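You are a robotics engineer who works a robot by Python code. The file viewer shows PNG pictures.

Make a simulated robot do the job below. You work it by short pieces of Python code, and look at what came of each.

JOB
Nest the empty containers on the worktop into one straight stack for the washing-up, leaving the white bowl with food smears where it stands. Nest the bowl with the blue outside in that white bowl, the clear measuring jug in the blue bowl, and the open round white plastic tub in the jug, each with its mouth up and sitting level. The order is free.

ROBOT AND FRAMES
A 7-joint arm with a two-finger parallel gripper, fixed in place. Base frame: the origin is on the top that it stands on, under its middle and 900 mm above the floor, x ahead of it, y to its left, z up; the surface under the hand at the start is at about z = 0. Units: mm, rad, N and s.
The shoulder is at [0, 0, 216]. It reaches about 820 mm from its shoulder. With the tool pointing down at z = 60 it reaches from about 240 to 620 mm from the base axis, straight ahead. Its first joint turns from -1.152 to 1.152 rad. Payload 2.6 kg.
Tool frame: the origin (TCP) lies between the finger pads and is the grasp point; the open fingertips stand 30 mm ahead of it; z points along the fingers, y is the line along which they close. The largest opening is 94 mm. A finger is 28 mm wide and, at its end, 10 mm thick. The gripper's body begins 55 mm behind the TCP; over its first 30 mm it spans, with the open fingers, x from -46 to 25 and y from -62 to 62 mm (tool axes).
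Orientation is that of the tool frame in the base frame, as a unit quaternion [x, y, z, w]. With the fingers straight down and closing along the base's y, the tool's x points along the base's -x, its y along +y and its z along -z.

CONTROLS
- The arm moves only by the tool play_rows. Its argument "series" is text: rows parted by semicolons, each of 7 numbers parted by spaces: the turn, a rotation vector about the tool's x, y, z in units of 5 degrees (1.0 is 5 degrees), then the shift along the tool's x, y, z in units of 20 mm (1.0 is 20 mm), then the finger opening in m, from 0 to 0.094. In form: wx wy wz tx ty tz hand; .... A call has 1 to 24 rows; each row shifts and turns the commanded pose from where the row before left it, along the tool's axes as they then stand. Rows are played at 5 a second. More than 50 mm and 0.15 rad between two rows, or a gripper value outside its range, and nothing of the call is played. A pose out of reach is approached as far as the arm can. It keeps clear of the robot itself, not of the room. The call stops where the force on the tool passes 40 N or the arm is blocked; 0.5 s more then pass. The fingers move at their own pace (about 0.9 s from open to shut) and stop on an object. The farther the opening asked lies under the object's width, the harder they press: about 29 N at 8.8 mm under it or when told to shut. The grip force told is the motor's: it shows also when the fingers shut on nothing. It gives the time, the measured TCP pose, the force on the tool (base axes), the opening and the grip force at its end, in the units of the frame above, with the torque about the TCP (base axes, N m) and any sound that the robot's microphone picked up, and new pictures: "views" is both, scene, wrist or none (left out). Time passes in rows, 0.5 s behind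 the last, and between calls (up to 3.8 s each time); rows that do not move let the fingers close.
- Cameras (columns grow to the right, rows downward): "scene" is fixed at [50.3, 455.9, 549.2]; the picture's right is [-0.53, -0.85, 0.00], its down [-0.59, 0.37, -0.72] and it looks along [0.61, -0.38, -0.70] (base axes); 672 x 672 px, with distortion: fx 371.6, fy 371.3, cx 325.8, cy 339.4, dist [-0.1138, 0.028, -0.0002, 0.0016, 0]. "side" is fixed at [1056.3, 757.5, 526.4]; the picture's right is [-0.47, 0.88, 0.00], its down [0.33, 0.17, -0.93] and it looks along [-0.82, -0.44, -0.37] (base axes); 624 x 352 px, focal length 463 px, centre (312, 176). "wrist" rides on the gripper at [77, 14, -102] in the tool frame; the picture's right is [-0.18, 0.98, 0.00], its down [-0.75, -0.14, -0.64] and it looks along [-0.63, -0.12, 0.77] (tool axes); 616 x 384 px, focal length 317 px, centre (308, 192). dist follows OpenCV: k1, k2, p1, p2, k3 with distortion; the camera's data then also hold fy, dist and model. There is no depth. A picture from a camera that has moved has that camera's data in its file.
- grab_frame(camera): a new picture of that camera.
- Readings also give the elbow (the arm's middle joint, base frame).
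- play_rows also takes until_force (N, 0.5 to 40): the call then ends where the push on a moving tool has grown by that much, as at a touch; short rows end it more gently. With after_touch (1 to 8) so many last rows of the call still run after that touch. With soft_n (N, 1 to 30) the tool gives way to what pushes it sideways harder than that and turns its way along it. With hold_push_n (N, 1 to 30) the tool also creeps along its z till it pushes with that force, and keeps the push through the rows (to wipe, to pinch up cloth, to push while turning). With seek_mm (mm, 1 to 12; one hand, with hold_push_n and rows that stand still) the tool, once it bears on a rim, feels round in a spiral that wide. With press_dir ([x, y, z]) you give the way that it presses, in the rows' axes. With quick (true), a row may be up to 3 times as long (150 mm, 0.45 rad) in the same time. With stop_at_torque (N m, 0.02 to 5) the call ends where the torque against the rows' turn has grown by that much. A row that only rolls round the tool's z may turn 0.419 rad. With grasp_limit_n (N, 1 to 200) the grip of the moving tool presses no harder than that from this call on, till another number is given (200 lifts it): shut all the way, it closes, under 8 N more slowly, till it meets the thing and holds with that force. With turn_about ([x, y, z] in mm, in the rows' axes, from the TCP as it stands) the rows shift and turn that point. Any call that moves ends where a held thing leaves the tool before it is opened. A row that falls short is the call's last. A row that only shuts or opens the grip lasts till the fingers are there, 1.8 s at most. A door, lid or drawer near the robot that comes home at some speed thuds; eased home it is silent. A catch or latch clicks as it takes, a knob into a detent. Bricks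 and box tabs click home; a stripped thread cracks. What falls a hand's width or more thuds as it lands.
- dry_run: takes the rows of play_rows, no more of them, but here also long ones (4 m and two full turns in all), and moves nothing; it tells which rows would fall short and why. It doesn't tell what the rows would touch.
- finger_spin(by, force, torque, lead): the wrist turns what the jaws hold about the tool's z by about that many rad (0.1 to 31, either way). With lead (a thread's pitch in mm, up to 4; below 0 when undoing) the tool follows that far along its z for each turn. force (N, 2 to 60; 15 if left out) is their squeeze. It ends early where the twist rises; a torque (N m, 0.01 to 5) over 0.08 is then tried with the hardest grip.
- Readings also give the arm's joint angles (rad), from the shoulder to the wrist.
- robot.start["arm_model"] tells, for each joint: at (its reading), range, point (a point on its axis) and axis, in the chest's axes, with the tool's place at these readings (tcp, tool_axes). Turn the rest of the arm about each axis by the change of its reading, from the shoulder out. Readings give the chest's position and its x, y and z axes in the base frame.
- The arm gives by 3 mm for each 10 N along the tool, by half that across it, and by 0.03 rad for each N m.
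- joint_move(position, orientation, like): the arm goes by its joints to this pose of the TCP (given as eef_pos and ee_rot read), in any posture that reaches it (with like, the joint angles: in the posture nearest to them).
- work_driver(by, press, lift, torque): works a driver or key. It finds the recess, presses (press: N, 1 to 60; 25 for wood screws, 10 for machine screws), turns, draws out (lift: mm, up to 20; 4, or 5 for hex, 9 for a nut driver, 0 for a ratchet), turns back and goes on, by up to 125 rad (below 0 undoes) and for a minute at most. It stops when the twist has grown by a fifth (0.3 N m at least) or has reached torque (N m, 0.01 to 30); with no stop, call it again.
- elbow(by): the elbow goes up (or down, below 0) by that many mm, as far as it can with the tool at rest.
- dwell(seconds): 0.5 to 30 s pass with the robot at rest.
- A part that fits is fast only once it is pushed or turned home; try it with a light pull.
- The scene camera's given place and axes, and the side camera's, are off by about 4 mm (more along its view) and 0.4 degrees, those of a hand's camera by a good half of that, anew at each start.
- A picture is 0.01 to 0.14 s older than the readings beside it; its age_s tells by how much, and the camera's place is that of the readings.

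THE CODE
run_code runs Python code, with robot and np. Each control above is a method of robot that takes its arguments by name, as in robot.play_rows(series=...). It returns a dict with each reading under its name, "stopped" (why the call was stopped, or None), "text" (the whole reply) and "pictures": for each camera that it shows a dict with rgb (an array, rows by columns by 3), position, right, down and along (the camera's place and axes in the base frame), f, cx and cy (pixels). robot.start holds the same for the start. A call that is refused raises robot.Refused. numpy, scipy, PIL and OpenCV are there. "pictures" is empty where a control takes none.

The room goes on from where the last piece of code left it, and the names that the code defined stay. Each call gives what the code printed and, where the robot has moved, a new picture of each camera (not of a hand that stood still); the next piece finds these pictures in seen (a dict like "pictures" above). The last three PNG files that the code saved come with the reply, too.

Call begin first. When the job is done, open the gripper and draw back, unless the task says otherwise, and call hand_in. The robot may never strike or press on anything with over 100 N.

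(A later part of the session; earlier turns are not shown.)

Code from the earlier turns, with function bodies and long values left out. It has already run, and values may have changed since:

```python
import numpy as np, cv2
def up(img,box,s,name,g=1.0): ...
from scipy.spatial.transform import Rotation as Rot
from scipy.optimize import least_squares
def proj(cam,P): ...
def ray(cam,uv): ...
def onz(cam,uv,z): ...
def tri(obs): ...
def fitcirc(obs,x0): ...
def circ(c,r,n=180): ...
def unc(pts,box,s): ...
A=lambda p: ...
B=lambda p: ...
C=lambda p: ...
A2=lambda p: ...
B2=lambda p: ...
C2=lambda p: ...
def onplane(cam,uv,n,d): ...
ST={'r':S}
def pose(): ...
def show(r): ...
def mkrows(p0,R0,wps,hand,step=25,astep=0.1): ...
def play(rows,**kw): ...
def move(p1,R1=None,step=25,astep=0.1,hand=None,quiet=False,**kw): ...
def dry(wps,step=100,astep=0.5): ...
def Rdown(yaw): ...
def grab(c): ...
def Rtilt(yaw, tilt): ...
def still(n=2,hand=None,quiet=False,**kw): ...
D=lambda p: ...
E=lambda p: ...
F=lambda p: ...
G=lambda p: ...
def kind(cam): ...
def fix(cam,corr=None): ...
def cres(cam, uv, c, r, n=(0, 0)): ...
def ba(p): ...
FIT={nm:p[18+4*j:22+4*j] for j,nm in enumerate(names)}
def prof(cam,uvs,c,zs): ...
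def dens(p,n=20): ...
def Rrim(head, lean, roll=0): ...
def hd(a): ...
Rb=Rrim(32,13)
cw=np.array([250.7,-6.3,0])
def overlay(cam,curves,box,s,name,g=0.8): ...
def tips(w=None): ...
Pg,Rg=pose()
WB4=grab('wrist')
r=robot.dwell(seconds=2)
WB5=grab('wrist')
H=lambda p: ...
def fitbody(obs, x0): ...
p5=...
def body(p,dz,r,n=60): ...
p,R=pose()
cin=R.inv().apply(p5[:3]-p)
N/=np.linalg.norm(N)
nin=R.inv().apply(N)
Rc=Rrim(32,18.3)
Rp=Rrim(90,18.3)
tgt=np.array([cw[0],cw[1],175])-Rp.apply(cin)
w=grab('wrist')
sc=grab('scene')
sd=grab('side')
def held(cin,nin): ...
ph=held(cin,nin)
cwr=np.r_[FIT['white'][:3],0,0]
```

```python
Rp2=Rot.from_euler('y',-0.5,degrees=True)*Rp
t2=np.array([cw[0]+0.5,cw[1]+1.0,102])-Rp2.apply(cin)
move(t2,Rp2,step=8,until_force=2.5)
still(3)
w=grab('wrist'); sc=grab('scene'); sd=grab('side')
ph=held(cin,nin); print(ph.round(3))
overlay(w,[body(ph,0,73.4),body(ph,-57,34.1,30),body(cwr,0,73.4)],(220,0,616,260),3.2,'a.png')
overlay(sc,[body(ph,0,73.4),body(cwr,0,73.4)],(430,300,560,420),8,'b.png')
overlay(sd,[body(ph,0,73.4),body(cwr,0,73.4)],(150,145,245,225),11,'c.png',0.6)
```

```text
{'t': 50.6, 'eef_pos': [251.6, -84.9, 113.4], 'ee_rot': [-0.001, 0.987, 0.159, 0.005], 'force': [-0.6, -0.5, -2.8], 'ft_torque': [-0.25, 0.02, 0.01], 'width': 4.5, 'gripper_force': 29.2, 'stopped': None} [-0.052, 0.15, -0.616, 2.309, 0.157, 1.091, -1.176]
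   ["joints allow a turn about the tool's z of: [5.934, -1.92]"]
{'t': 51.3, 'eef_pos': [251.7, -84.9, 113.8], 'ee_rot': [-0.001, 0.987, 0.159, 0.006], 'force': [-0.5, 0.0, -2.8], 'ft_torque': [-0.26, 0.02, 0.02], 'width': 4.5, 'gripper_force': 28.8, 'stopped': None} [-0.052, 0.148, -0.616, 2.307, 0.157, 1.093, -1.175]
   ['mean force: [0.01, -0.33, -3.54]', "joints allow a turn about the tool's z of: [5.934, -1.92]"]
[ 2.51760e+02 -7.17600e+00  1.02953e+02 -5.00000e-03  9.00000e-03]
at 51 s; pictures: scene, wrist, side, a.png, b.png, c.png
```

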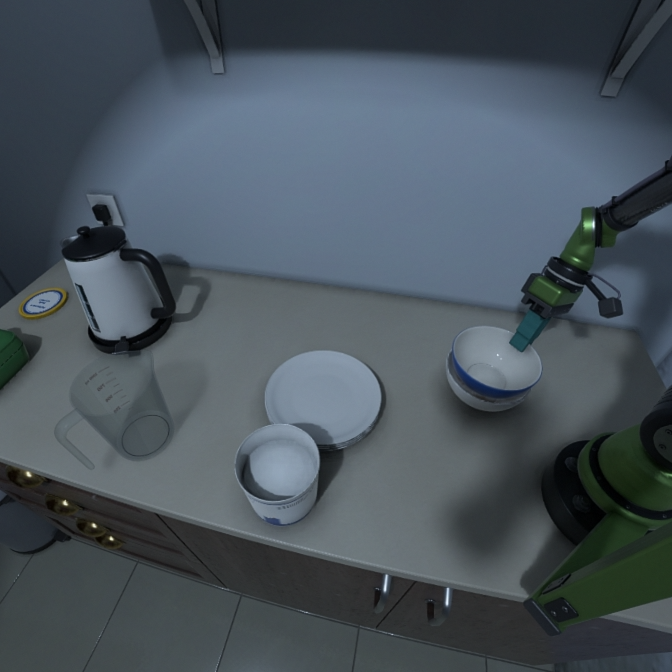

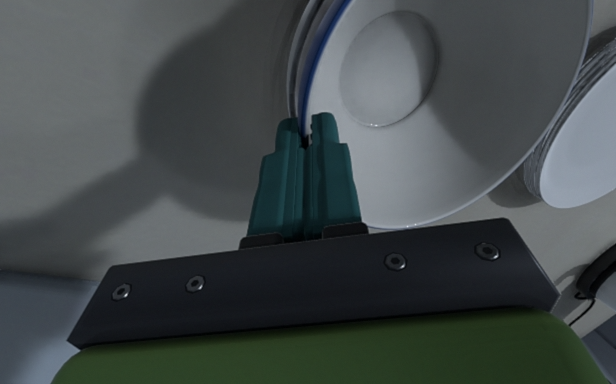

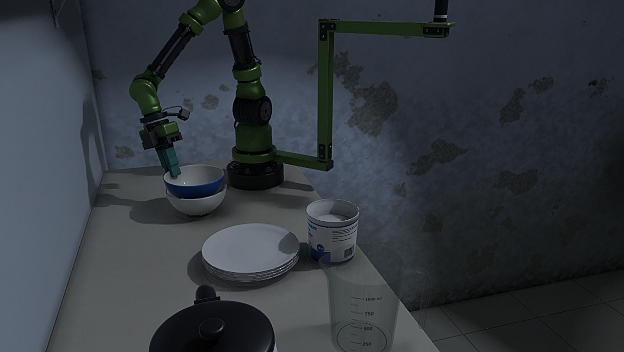

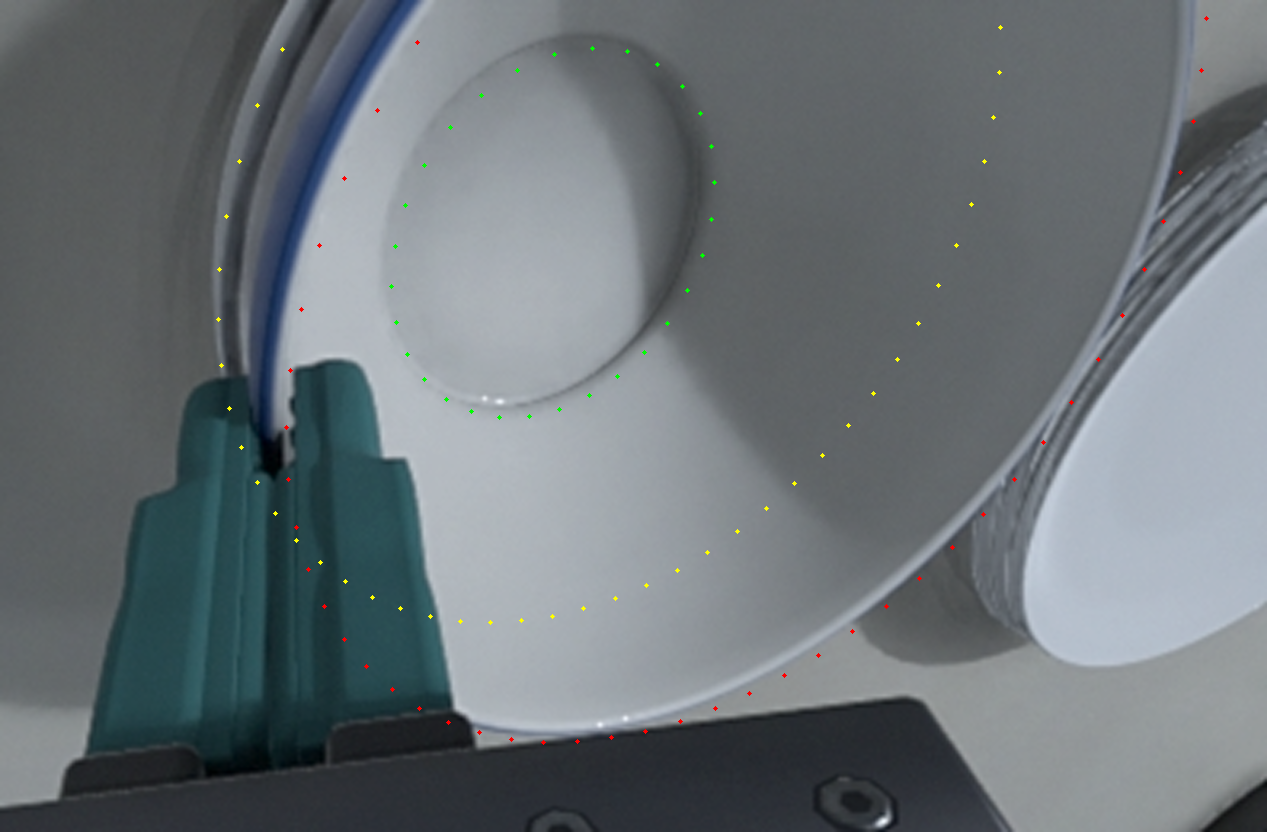

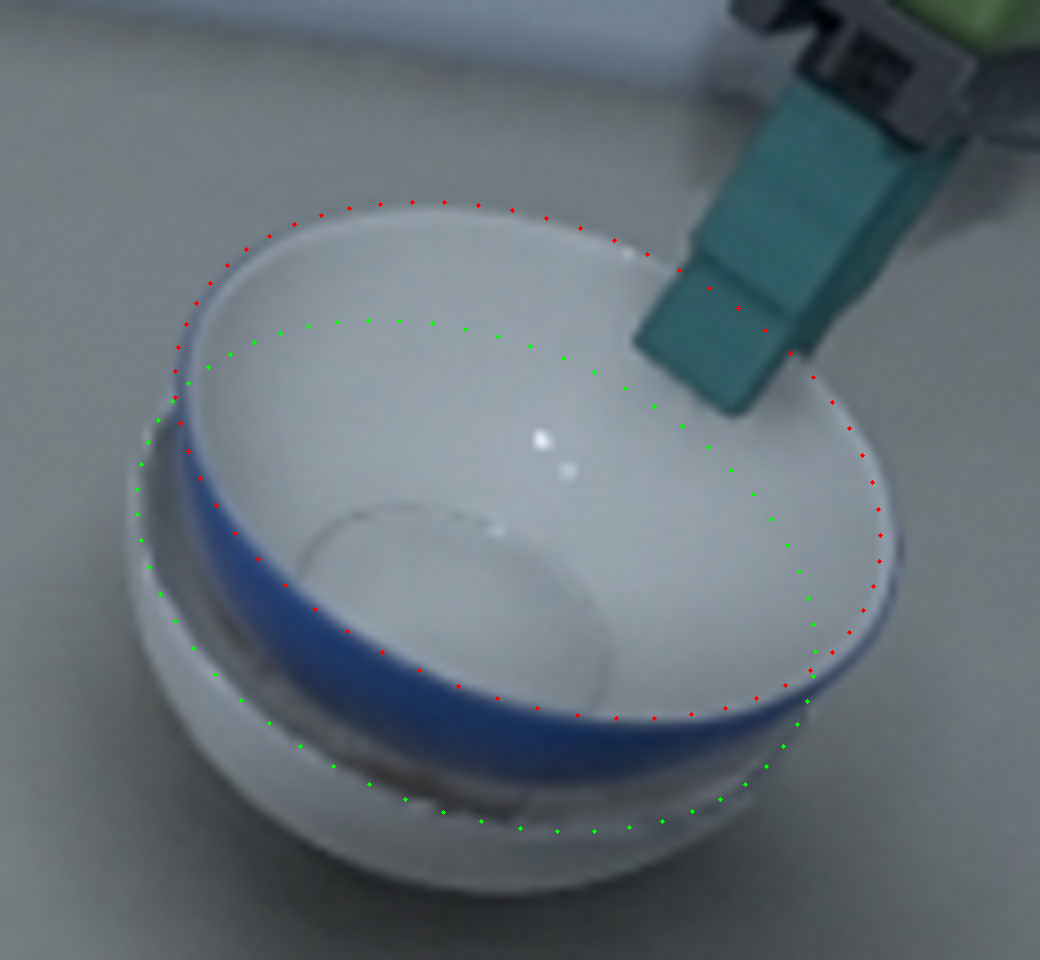

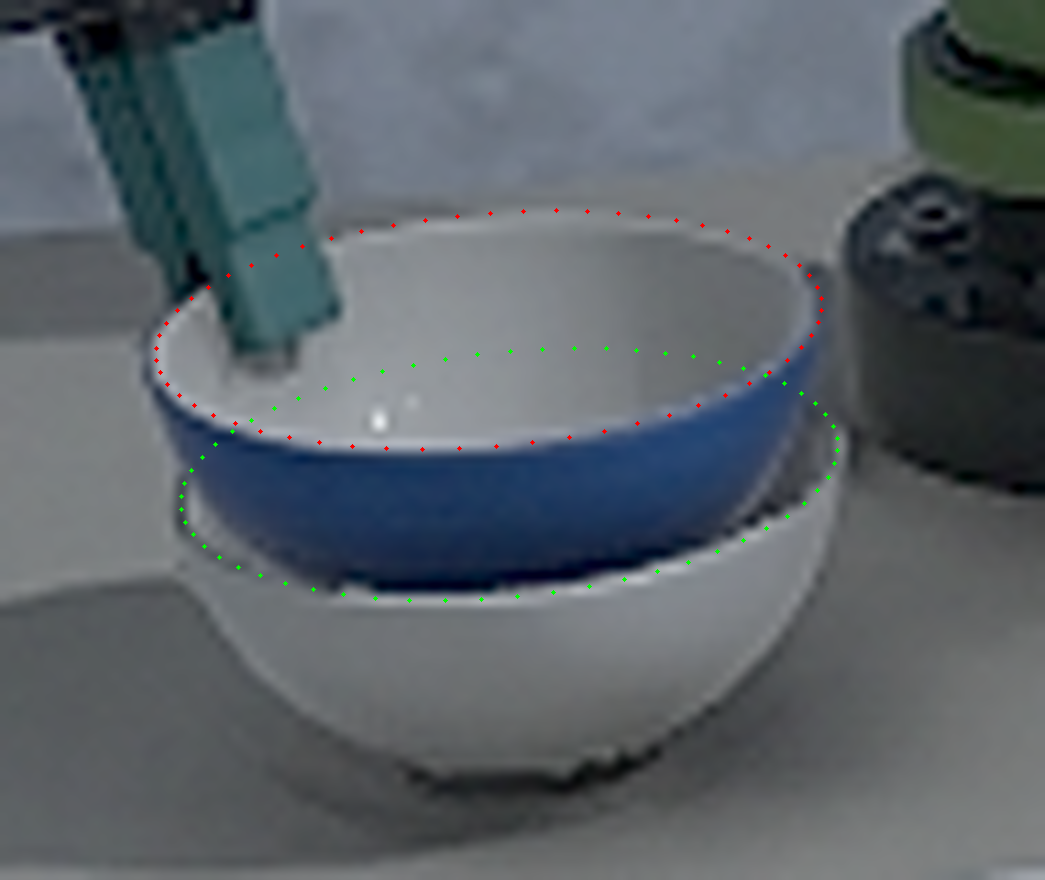

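```python
def rel(d,step=25,**kw):
    p,R=pose(); return move(p+np.array(d,float),R,step=step,**kw)
rel([0.9,2.2,-6],step=2,until_force=2.5)
rel([0,0,-20],step=1.2,until_force=2.0)
still(4)
w=grab('wrist'); sc=grab('scene'); sd=grab('side')
ph=held(cin,nin); print(ph.round(3))
up(w['rgb'],(220,0,616,260),3.2,'a.png',0.8)
overlay(sc,[body(ph,0,73.4),body(cwr,0,73.4)],(430,300,560,420),8,'b.png')
overlay(sd,[body(ph,0,73.4),body(cwr,0,73.4)],(150,145,245,225),11,'c.png',0.6)
```

```text
{'t': 52.4, 'eef_pos': [251.5, -80.8, 106.7], 'ee_rot': [-0.001, 0.987, 0.159, 0.006], 'force': [1.1, 0.9, -3.4], 'ft_torque': [-0.29, 0.04, 0.04], 'width': 4.5, 'gripper_force': 29.3, 'stopped': None} [-0.113, 0.173, -0.675, 2.318, 0.197, 1.075, -1.197]
   ["joints allow a turn about the tool's z of: [5.934, -1.92]"]
{'t': 53.6, 'eef_pos': [250.2, -82.5, 105.8], 'ee_rot': [-0.001, 0.987, 0.159, 0.005], 'force': [-0.2, -0.7, -4.3], 'ft_torque': [-0.21, 0.02, 0.02], 'width': 4.5, 'gripper_force': 28.9, 'stopped': "stopped in row 3: the force on the tool changed by as much as was asked; the commanded pose now lies on the row's line, as far along as the tool got"} [-0.108, 0.182, -0.672, 2.32, 0.206, 1.072, -1.206]
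   ["joints allow a turn about the tool's z of: [5.934, -1.92]", "stopped in row 3: the force on the tool changed by as much as was asked; the commanded pose now lies on the row's line, as far along as the tool got"]
{'t': 54.5, 'eef_pos': [250.3, -82.7, 105.9], 'ee_rot': [-0.001, 0.987, 0.159, 0.005], 'force': [-0.4, -0.4, -2.5], 'ft_torque': [-0.21, 0.0, 0.04], 'width': 4.5, 'gripper_force': 29.1, 'stopped': None} [-0.108, 0.182, -0.674, 2.32, 0.206, 1.07, -1.206]
   ['mean force: [0.0, -0.27, -2.83]', "joints allow a turn about the tool's z of: [5.934, -1.92]"]
[ 2.50314e+02 -4.97600e+00  9.50530e+01 -3.00000e-03  9.00000e-03]
at 55 s; pictures: scene, wrist, side, a.png, b.png, c.png
```

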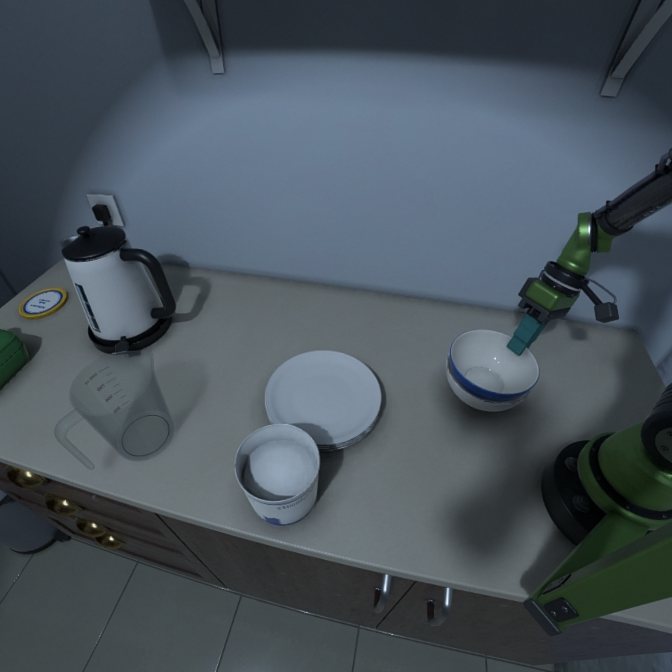

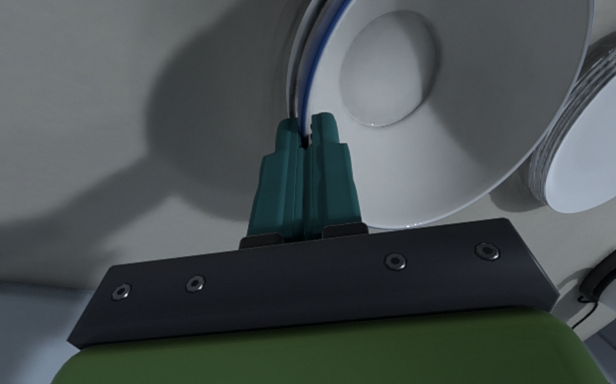

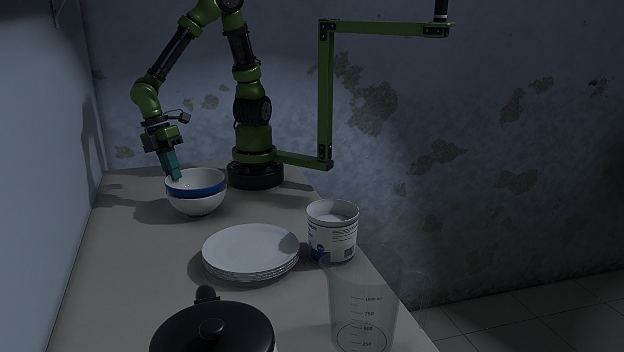

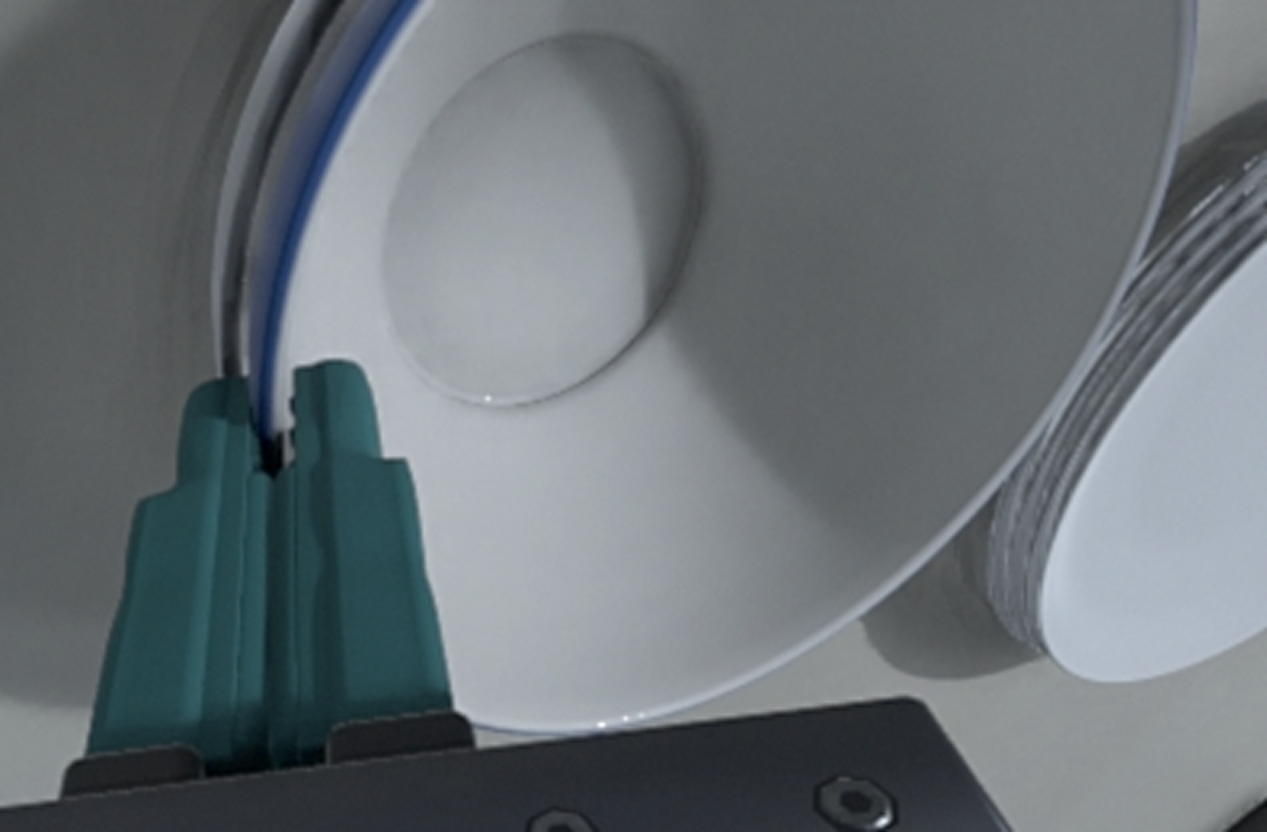

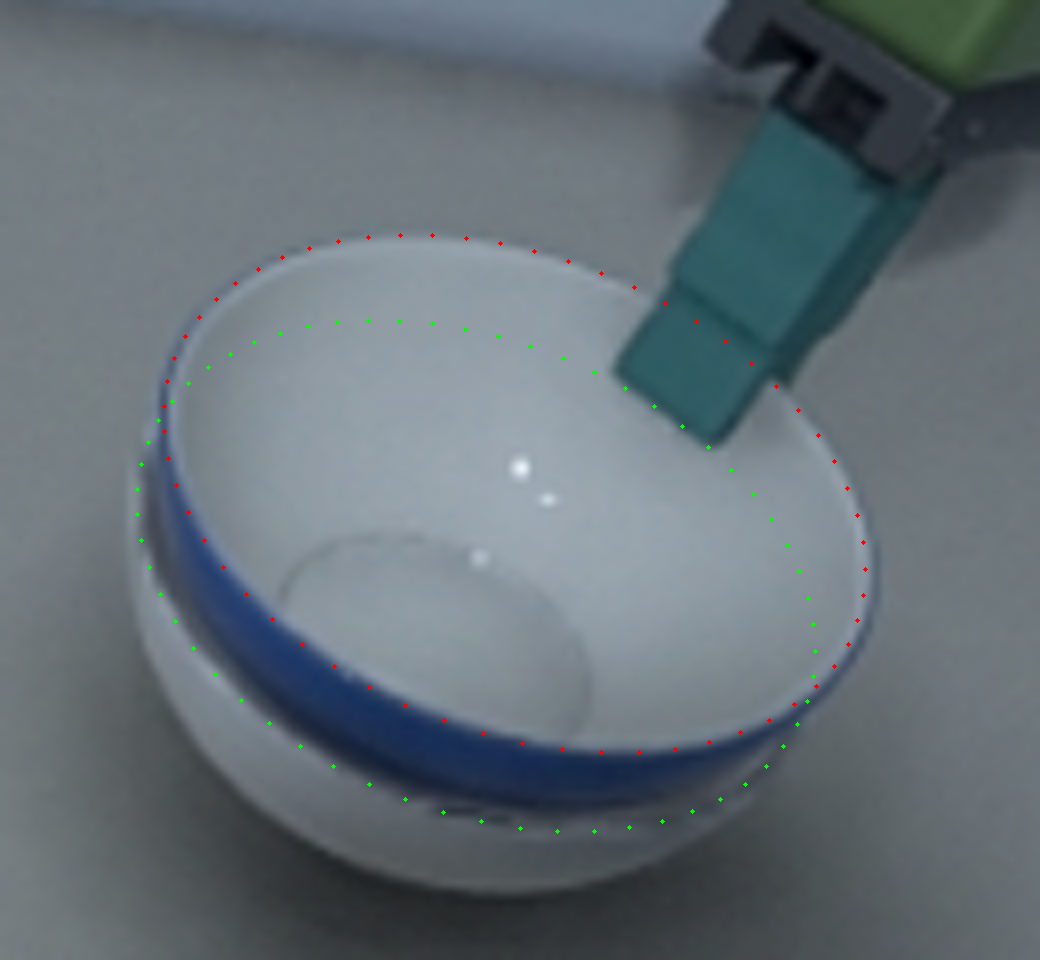

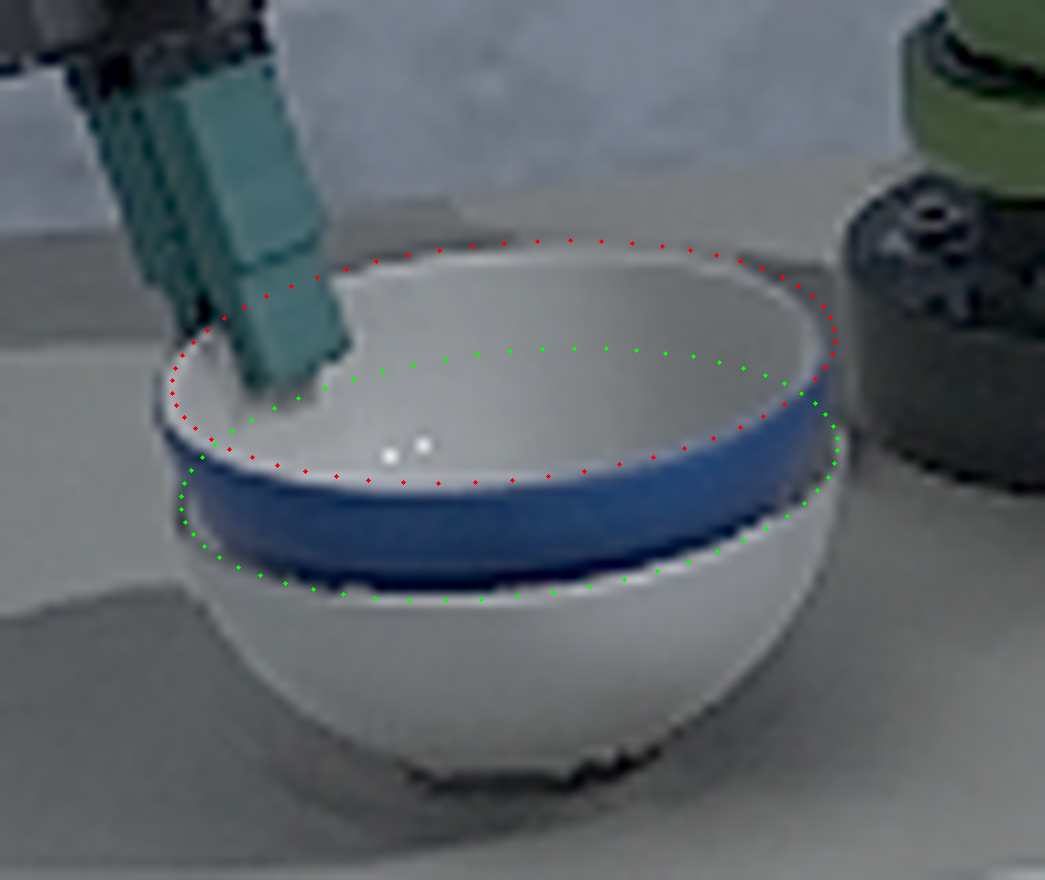

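```python
def mf(sec=1.0):
    r=robot.dwell(seconds=sec); ST['r']=r
    return np.array(r['mean force'] if 'mean force' in r else eval(r['text'].split('mean force: ')[1].split('\n')[0]))
def creep(d,n,fz_stop,lat=3.0):
    for i in range(n):
        rel(d,quiet=True); f=mf(); r=ST['r']
        print(i,r['eef_pos'],f,r['ft_torque'],r['width'])
        if f[2]>fz_stop or np.hypot(*f[:2])>lat: break
print(mf())
creep([0,0,-1.5],10,-1.0)
w=grab('wrist'); sc=grab('scene'); sd=grab('side')
ph=held(cin,nin); print(ph.round(3))
up(w['rgb'],(220,0,616,260),3.2,'a.png',0.8)
overlay(sc,[body(ph,0,73.4),body(cwr,0,73.4)],(430,300,560,420),8,'b.png')
overlay(sd,[body(ph,0,73.4),body(cwr,0,73.4)],(150,145,245,225),11,'c.png',0.6)
```

```text
[-0.19  0.2  -3.18]
0 [250.7, -82.7, 105.5] [-0.36 -0.05  0.29] [-0.18, 0.12, 0.07] 4.5
[ 2.50667e+02 -4.97600e+00  9.46530e+01 -1.00000e-03  9.00000e-03]
at 57 s; pictures: scene, wrist, side, a.png, b.png, c.png
```

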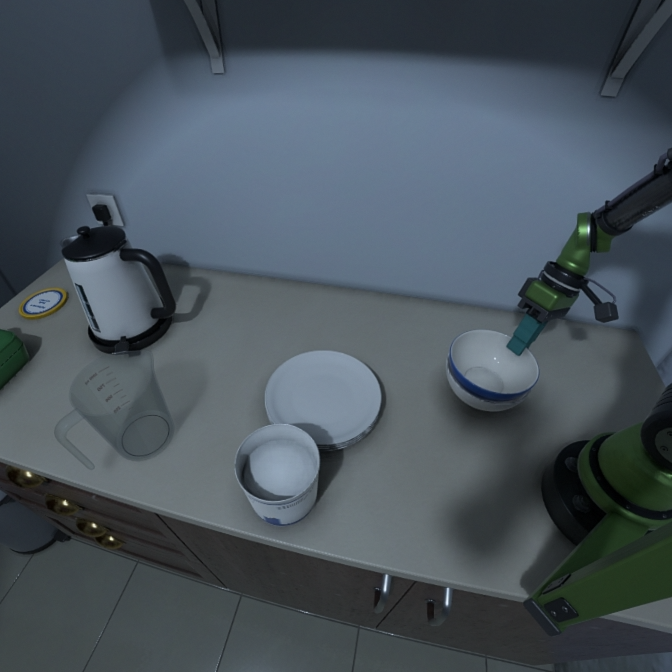

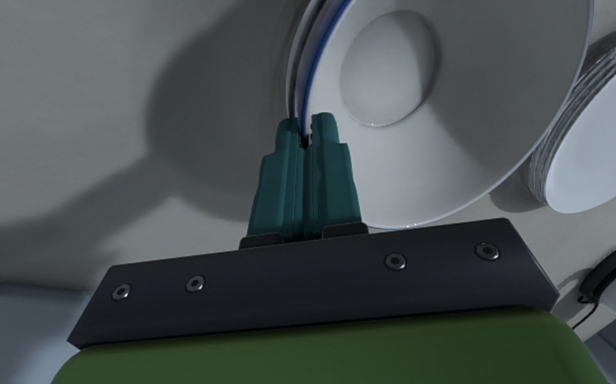

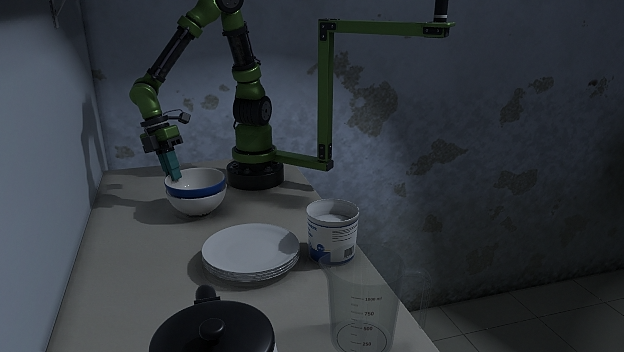

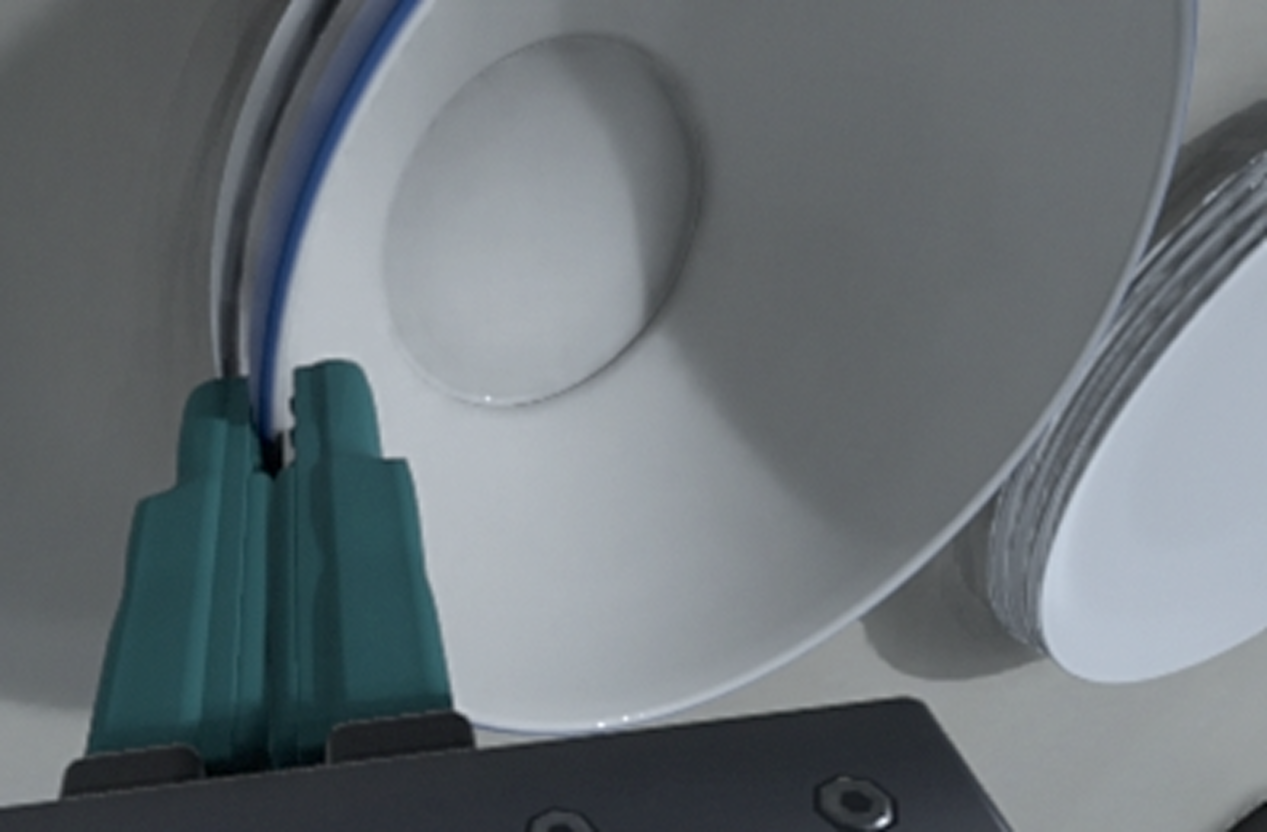

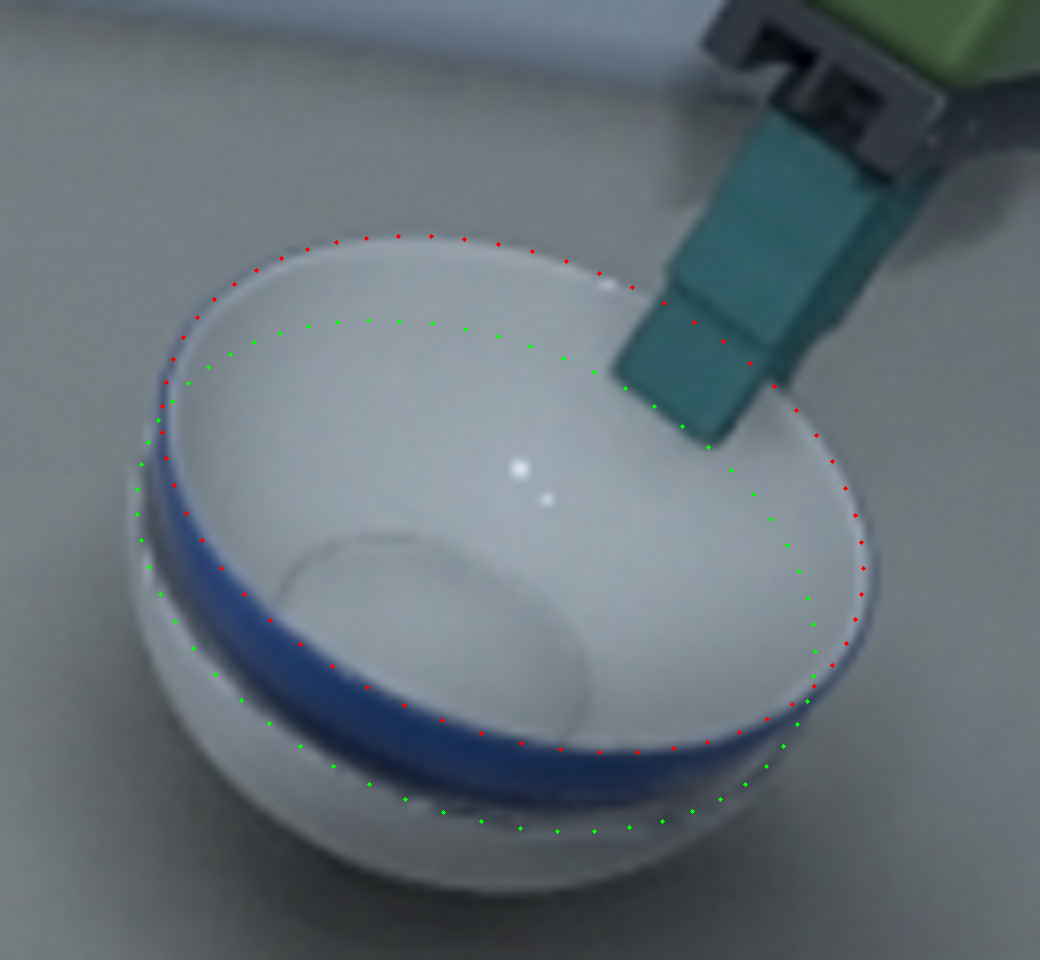

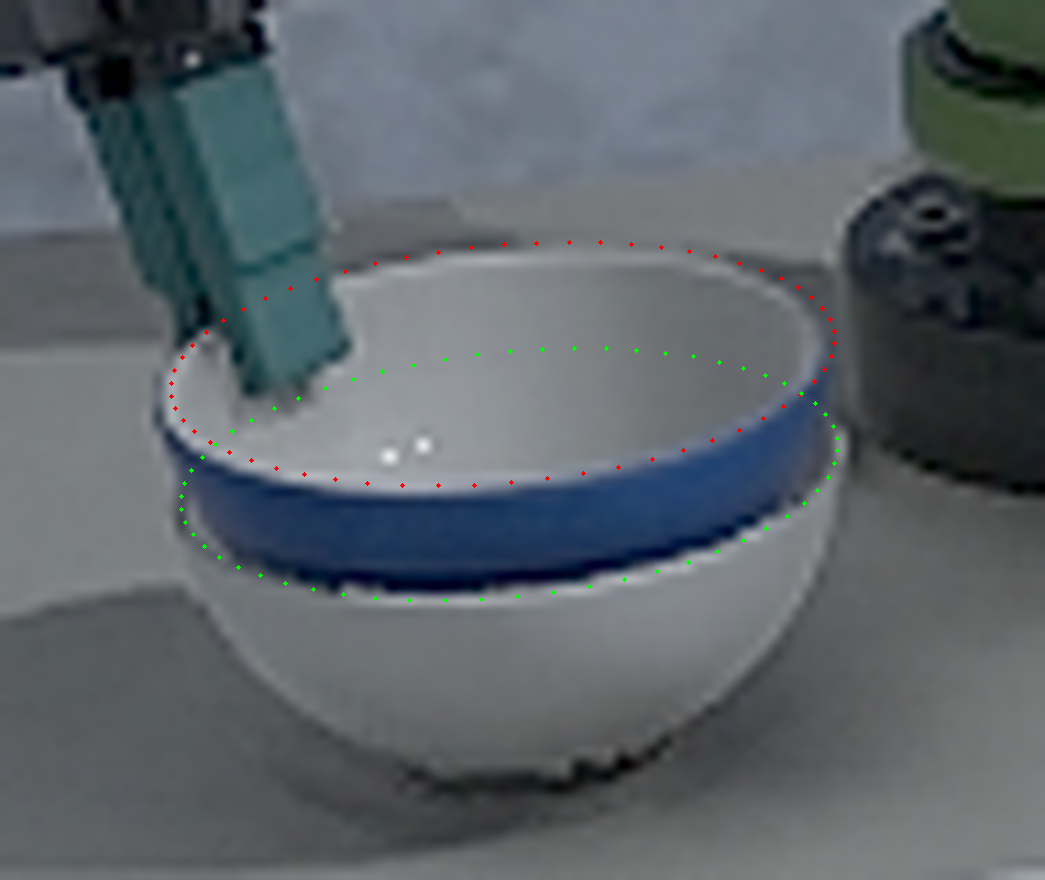

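```python
def ftmean(n=8):
    fs=[];ts=[]
    for i in range(n):
        f=mf(0.5); fs.append(f); ts.append(ST['r']['ft_torque'])
    return np.mean(fs,0).round(2),np.mean(ts,0).round(3)
print(ftmean())
rel([1.0,1.5,0],quiet=True); print(ST['r']['eef_pos'],ftmean())
```

```text
(array([-0.08,  0.31,  0.52]), array([-0.148,  0.114, -0.003]))
[252.5, -80.5, 104.1] (array([-0.37, -1.14,  0.61]), array([-0.21 ,  0.105,  0.025]))
at 65 s; pictures: scene, wrist, side
```

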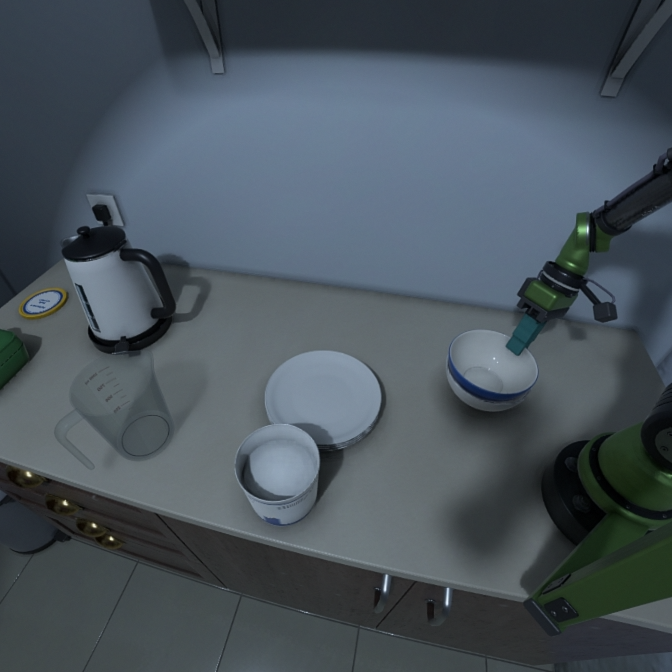

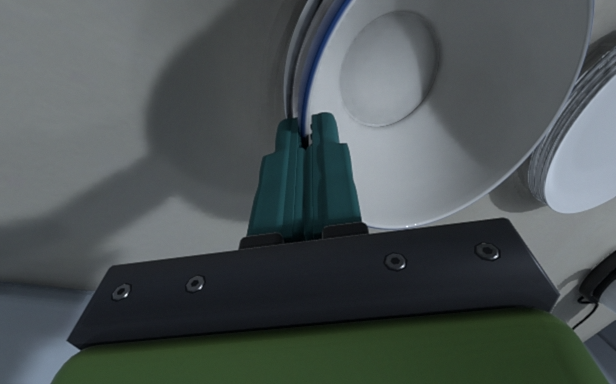

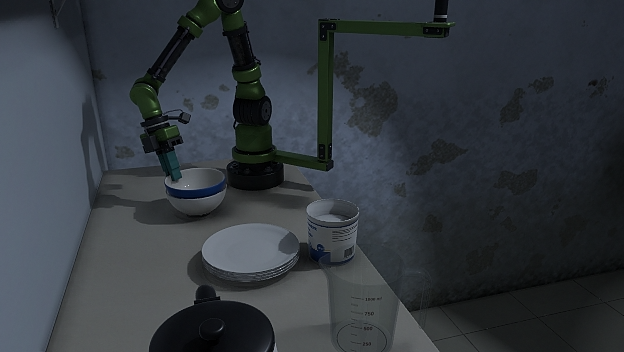

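```python
rel([0,0,3],quiet=True); print(ST['r']['eef_pos'],ftmean(4))
rel([1.5,0.5,0],quiet=True); print(ST['r']['eef_pos'],ftmean(4))
for i in range(8):
    rel([0,0,-1.5],quiet=True); f,t=ftmean(4); print(ST['r']['eef_pos'],f,t)
    if f[2]>-0.5: break
w=grab('wrist'); sc=grab('scene'); sd=grab('side')
ph=held(cin,nin); print(ph.round(3))
up(w['rgb'],(250,0,380,180),6,'a.png',0.8)
overlay(sc,[body(ph,0,73.4),body(cwr,0,73.4)],(430,300,560,420),8,'b.png')
overlay(sd,[body(ph,0,73.4),body(cwr,0,73.4),tips()],(150,145,245,225),11,'c.png',0.6)
```

```text
[252.9, -79.1, 106.0] (array([ 0.34,  0.06, -3.13]), array([-0.248,  0.008,  0.003]))
[253.6, -79.2, 107.5] (array([-0.07,  0.11, -3.13]), array([-0.252,  0.005,  0.002]))
[253.8, -79.8, 105.7] [ 0.23 -0.08 -3.  ] [-0.258 -0.002 -0.007]
[253.3, -80.7, 104.3] [ 0.03  0.02 -0.72] [-0.193  0.075  0.005]
[253.3, -81.1, 104.2] [-0.4  -0.08  2.82] [-0.11   0.105 -0.002]
[ 2.53266e+02 -3.33400e+00  9.36600e+01 -1.00000e-03  5.00000e-03]
at 78 s; pictures: scene, wrist, side, a.png, b.png, c.png
```

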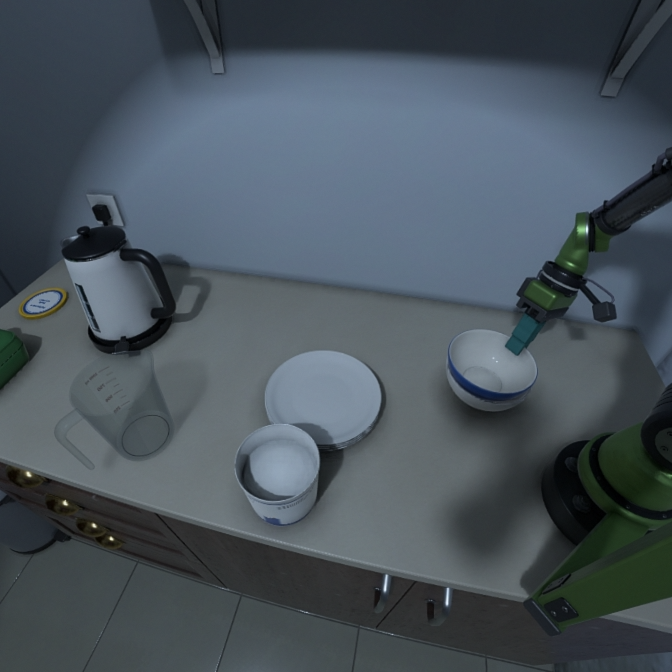

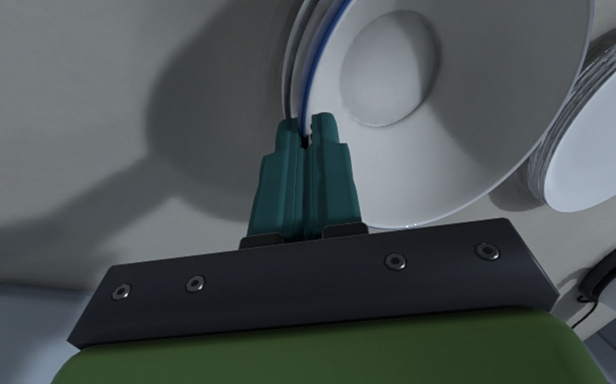

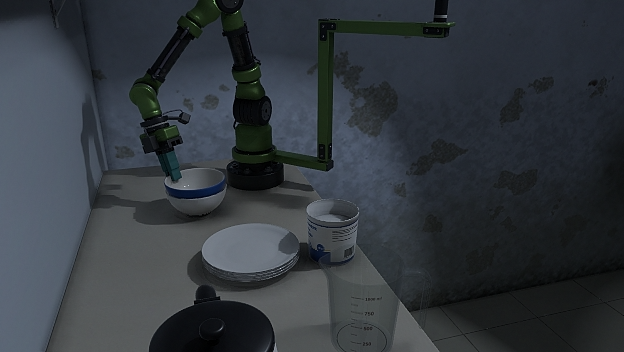

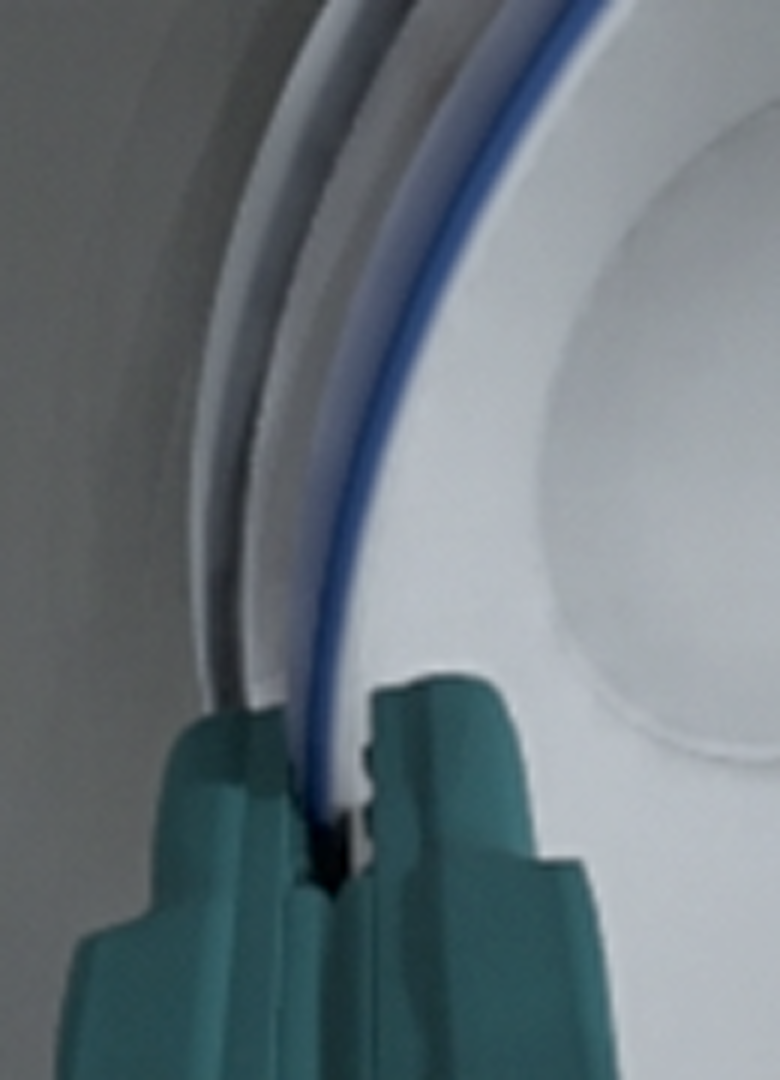

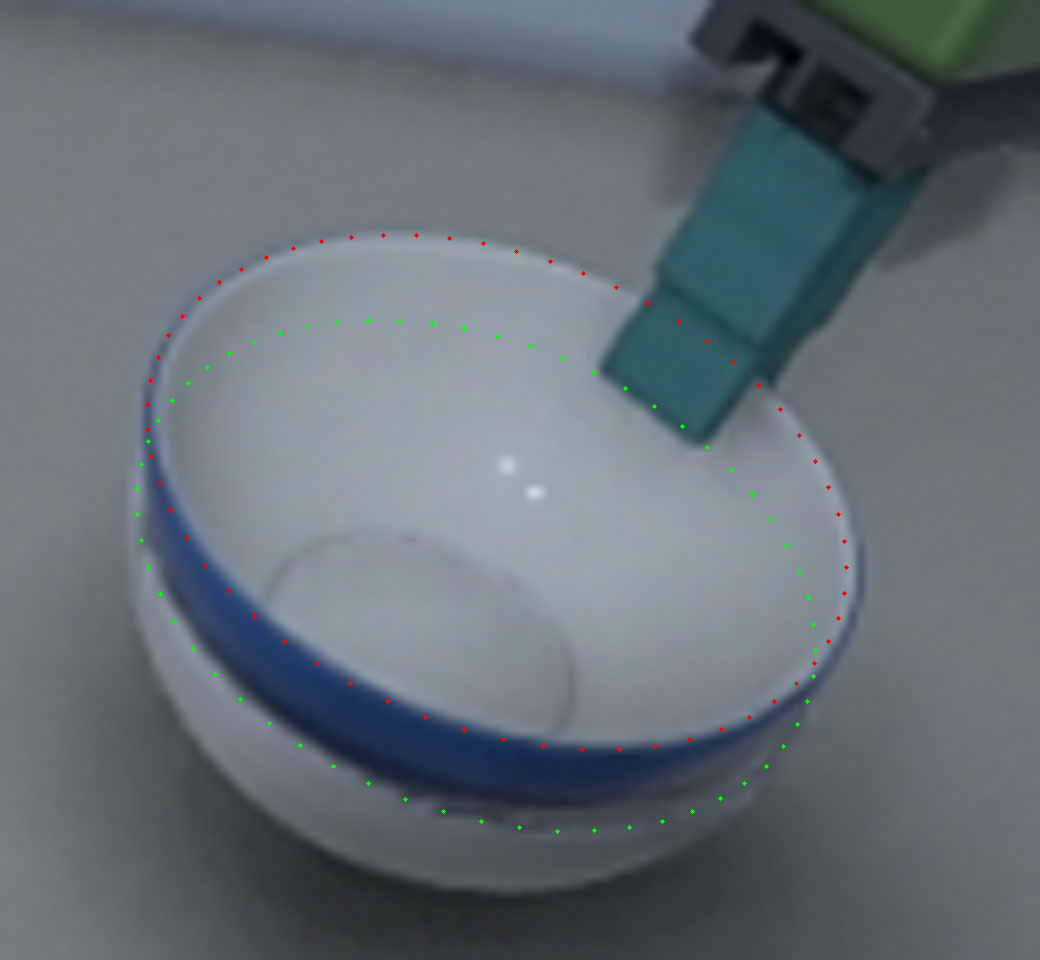

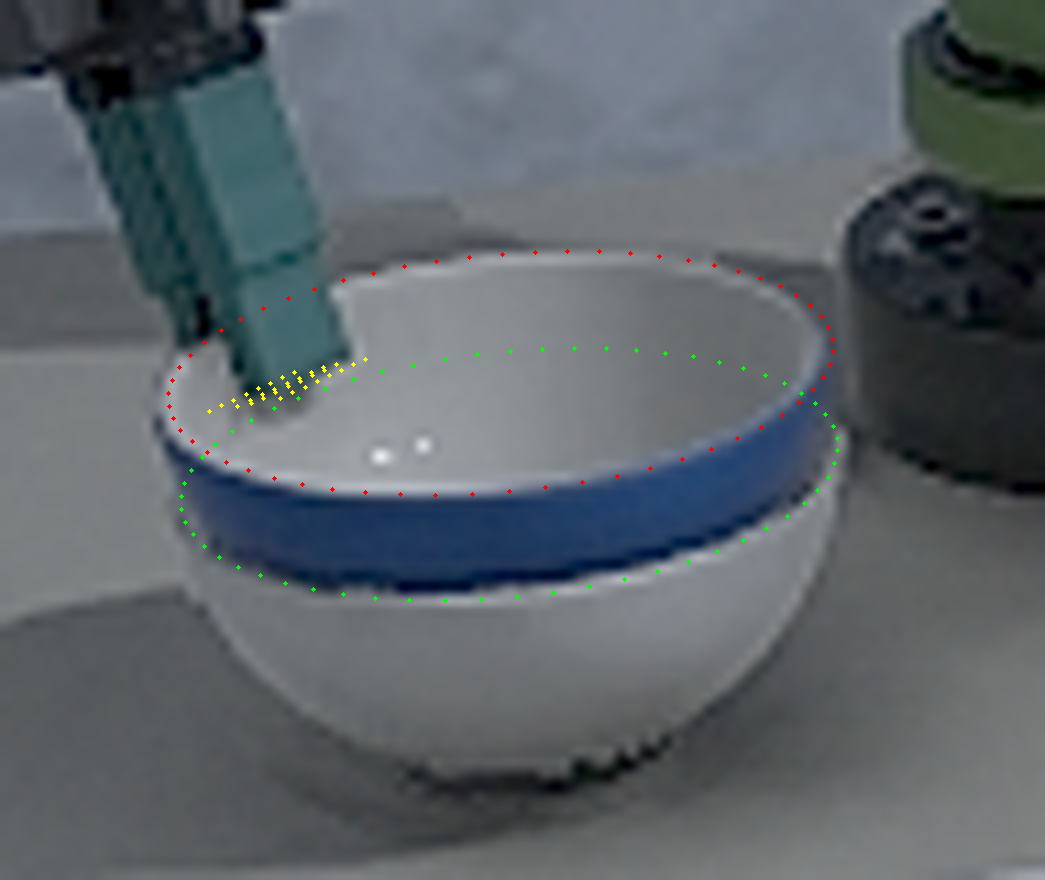

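```python
rel([0,0,3.5],quiet=True); rel([-1.2,-1.2,0],quiet=True); print(ST['r']['eef_pos'],ftmean(2))
for i in range(6):
    rel([0,0,-1.2],quiet=True); f,t=ftmean(2); print(ST['r']['eef_pos'],f,t)
    if f[2]>-1.5: break
still(2,hand=0.0045); still(2,hand=0.008); still(2,hand=0.013); print(ftmean(2))
w=grab('wrist'); sc=grab('scene'); sd=grab('side')
up(w['rgb'],(220,0,616,260),3.2,'a.png',0.8)
overlay(sc,[body(ph,0,73.4),body(cwr,0,73.4)],(430,300,560,420),8,'b.png')
overlay(sd,[body(ph,0,73.4),body(cwr,0,73.4)],(150,145,245,225),11,'c.png',0.6)
```

```text
[253.8, -80.5, 105.7] (array([ 0.25,  0.03, -3.57]), array([-0.26 ,  0.01 , -0.005]))
[253.3, -82.1, 105.2] [ 0.24 -0.08 -2.2 ] [-0.21   0.075  0.015]
[253.2, -82.3, 105.1] [-0.15  0.41  0.22] [-0.16   0.065 -0.015]
{'t': 83.7, 'eef_pos': [253.8, -82.3, 103.7], 'ee_rot': [-0.002, 0.987, 0.158, 0.006], 'force': [0.5, 0.7, 1.3], 'ft_torque': [0.06, -0.01, 0.0], 'width': 4.9, 'gripper_force': 0.7, 'stopped': None} [-0.106, 0.187, -0.667, 2.318, 0.218, 1.061, -1.21]
   ['mean force: [-0.64, 0.25, 1.72]', "joints allow a turn about the tool's z of: [5.934, -1.92]"]
{'t': 84.5, 'eef_pos': [253.7, -82.4, 103.6], 'ee_rot': [-0.002, 0.987, 0.158, 0.006], 'force': [-0.5, -0.3, 0.1], 'ft_torque': [0.03, -0.03, 0.01], 'width': 7.0, 'gripper_force': 0.1, 'stopped': None} [-0.106, 0.187, -0.667, 2.318, 0.22, 1.061, -1.21]
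   ['mean force: [0.3, 0.44, 0.31]', "joints allow a turn about the tool's z of: [5.934, -1.92]"]
{'t': 85.1, 'eef_pos': [253.7, -82.4, 103.6], 'ee_rot': [-0.002, 0.987, 0.158, 0.006], 'force': [-0.3, -0.4, 0.3], 'ft_torque': [-0.02, 0.0, 0.01], 'width': 13.0, 'gripper_force': 0.0, 'stopped': None} [-0.106, 0.187, -0.667, 2.32, 0.22, 1.061, -1.21]
   ['mean force: [0.05, 0.12, -0.16]', "joints allow a turn about the tool's z of: [5.934, -1.92]"]
(array([-0.02, -0.21,  0.12]), array([ 0.025, -0.02 , -0.025]))
at 86 s; pictures: scene, wrist, side, a.png, b.png, c.png
```

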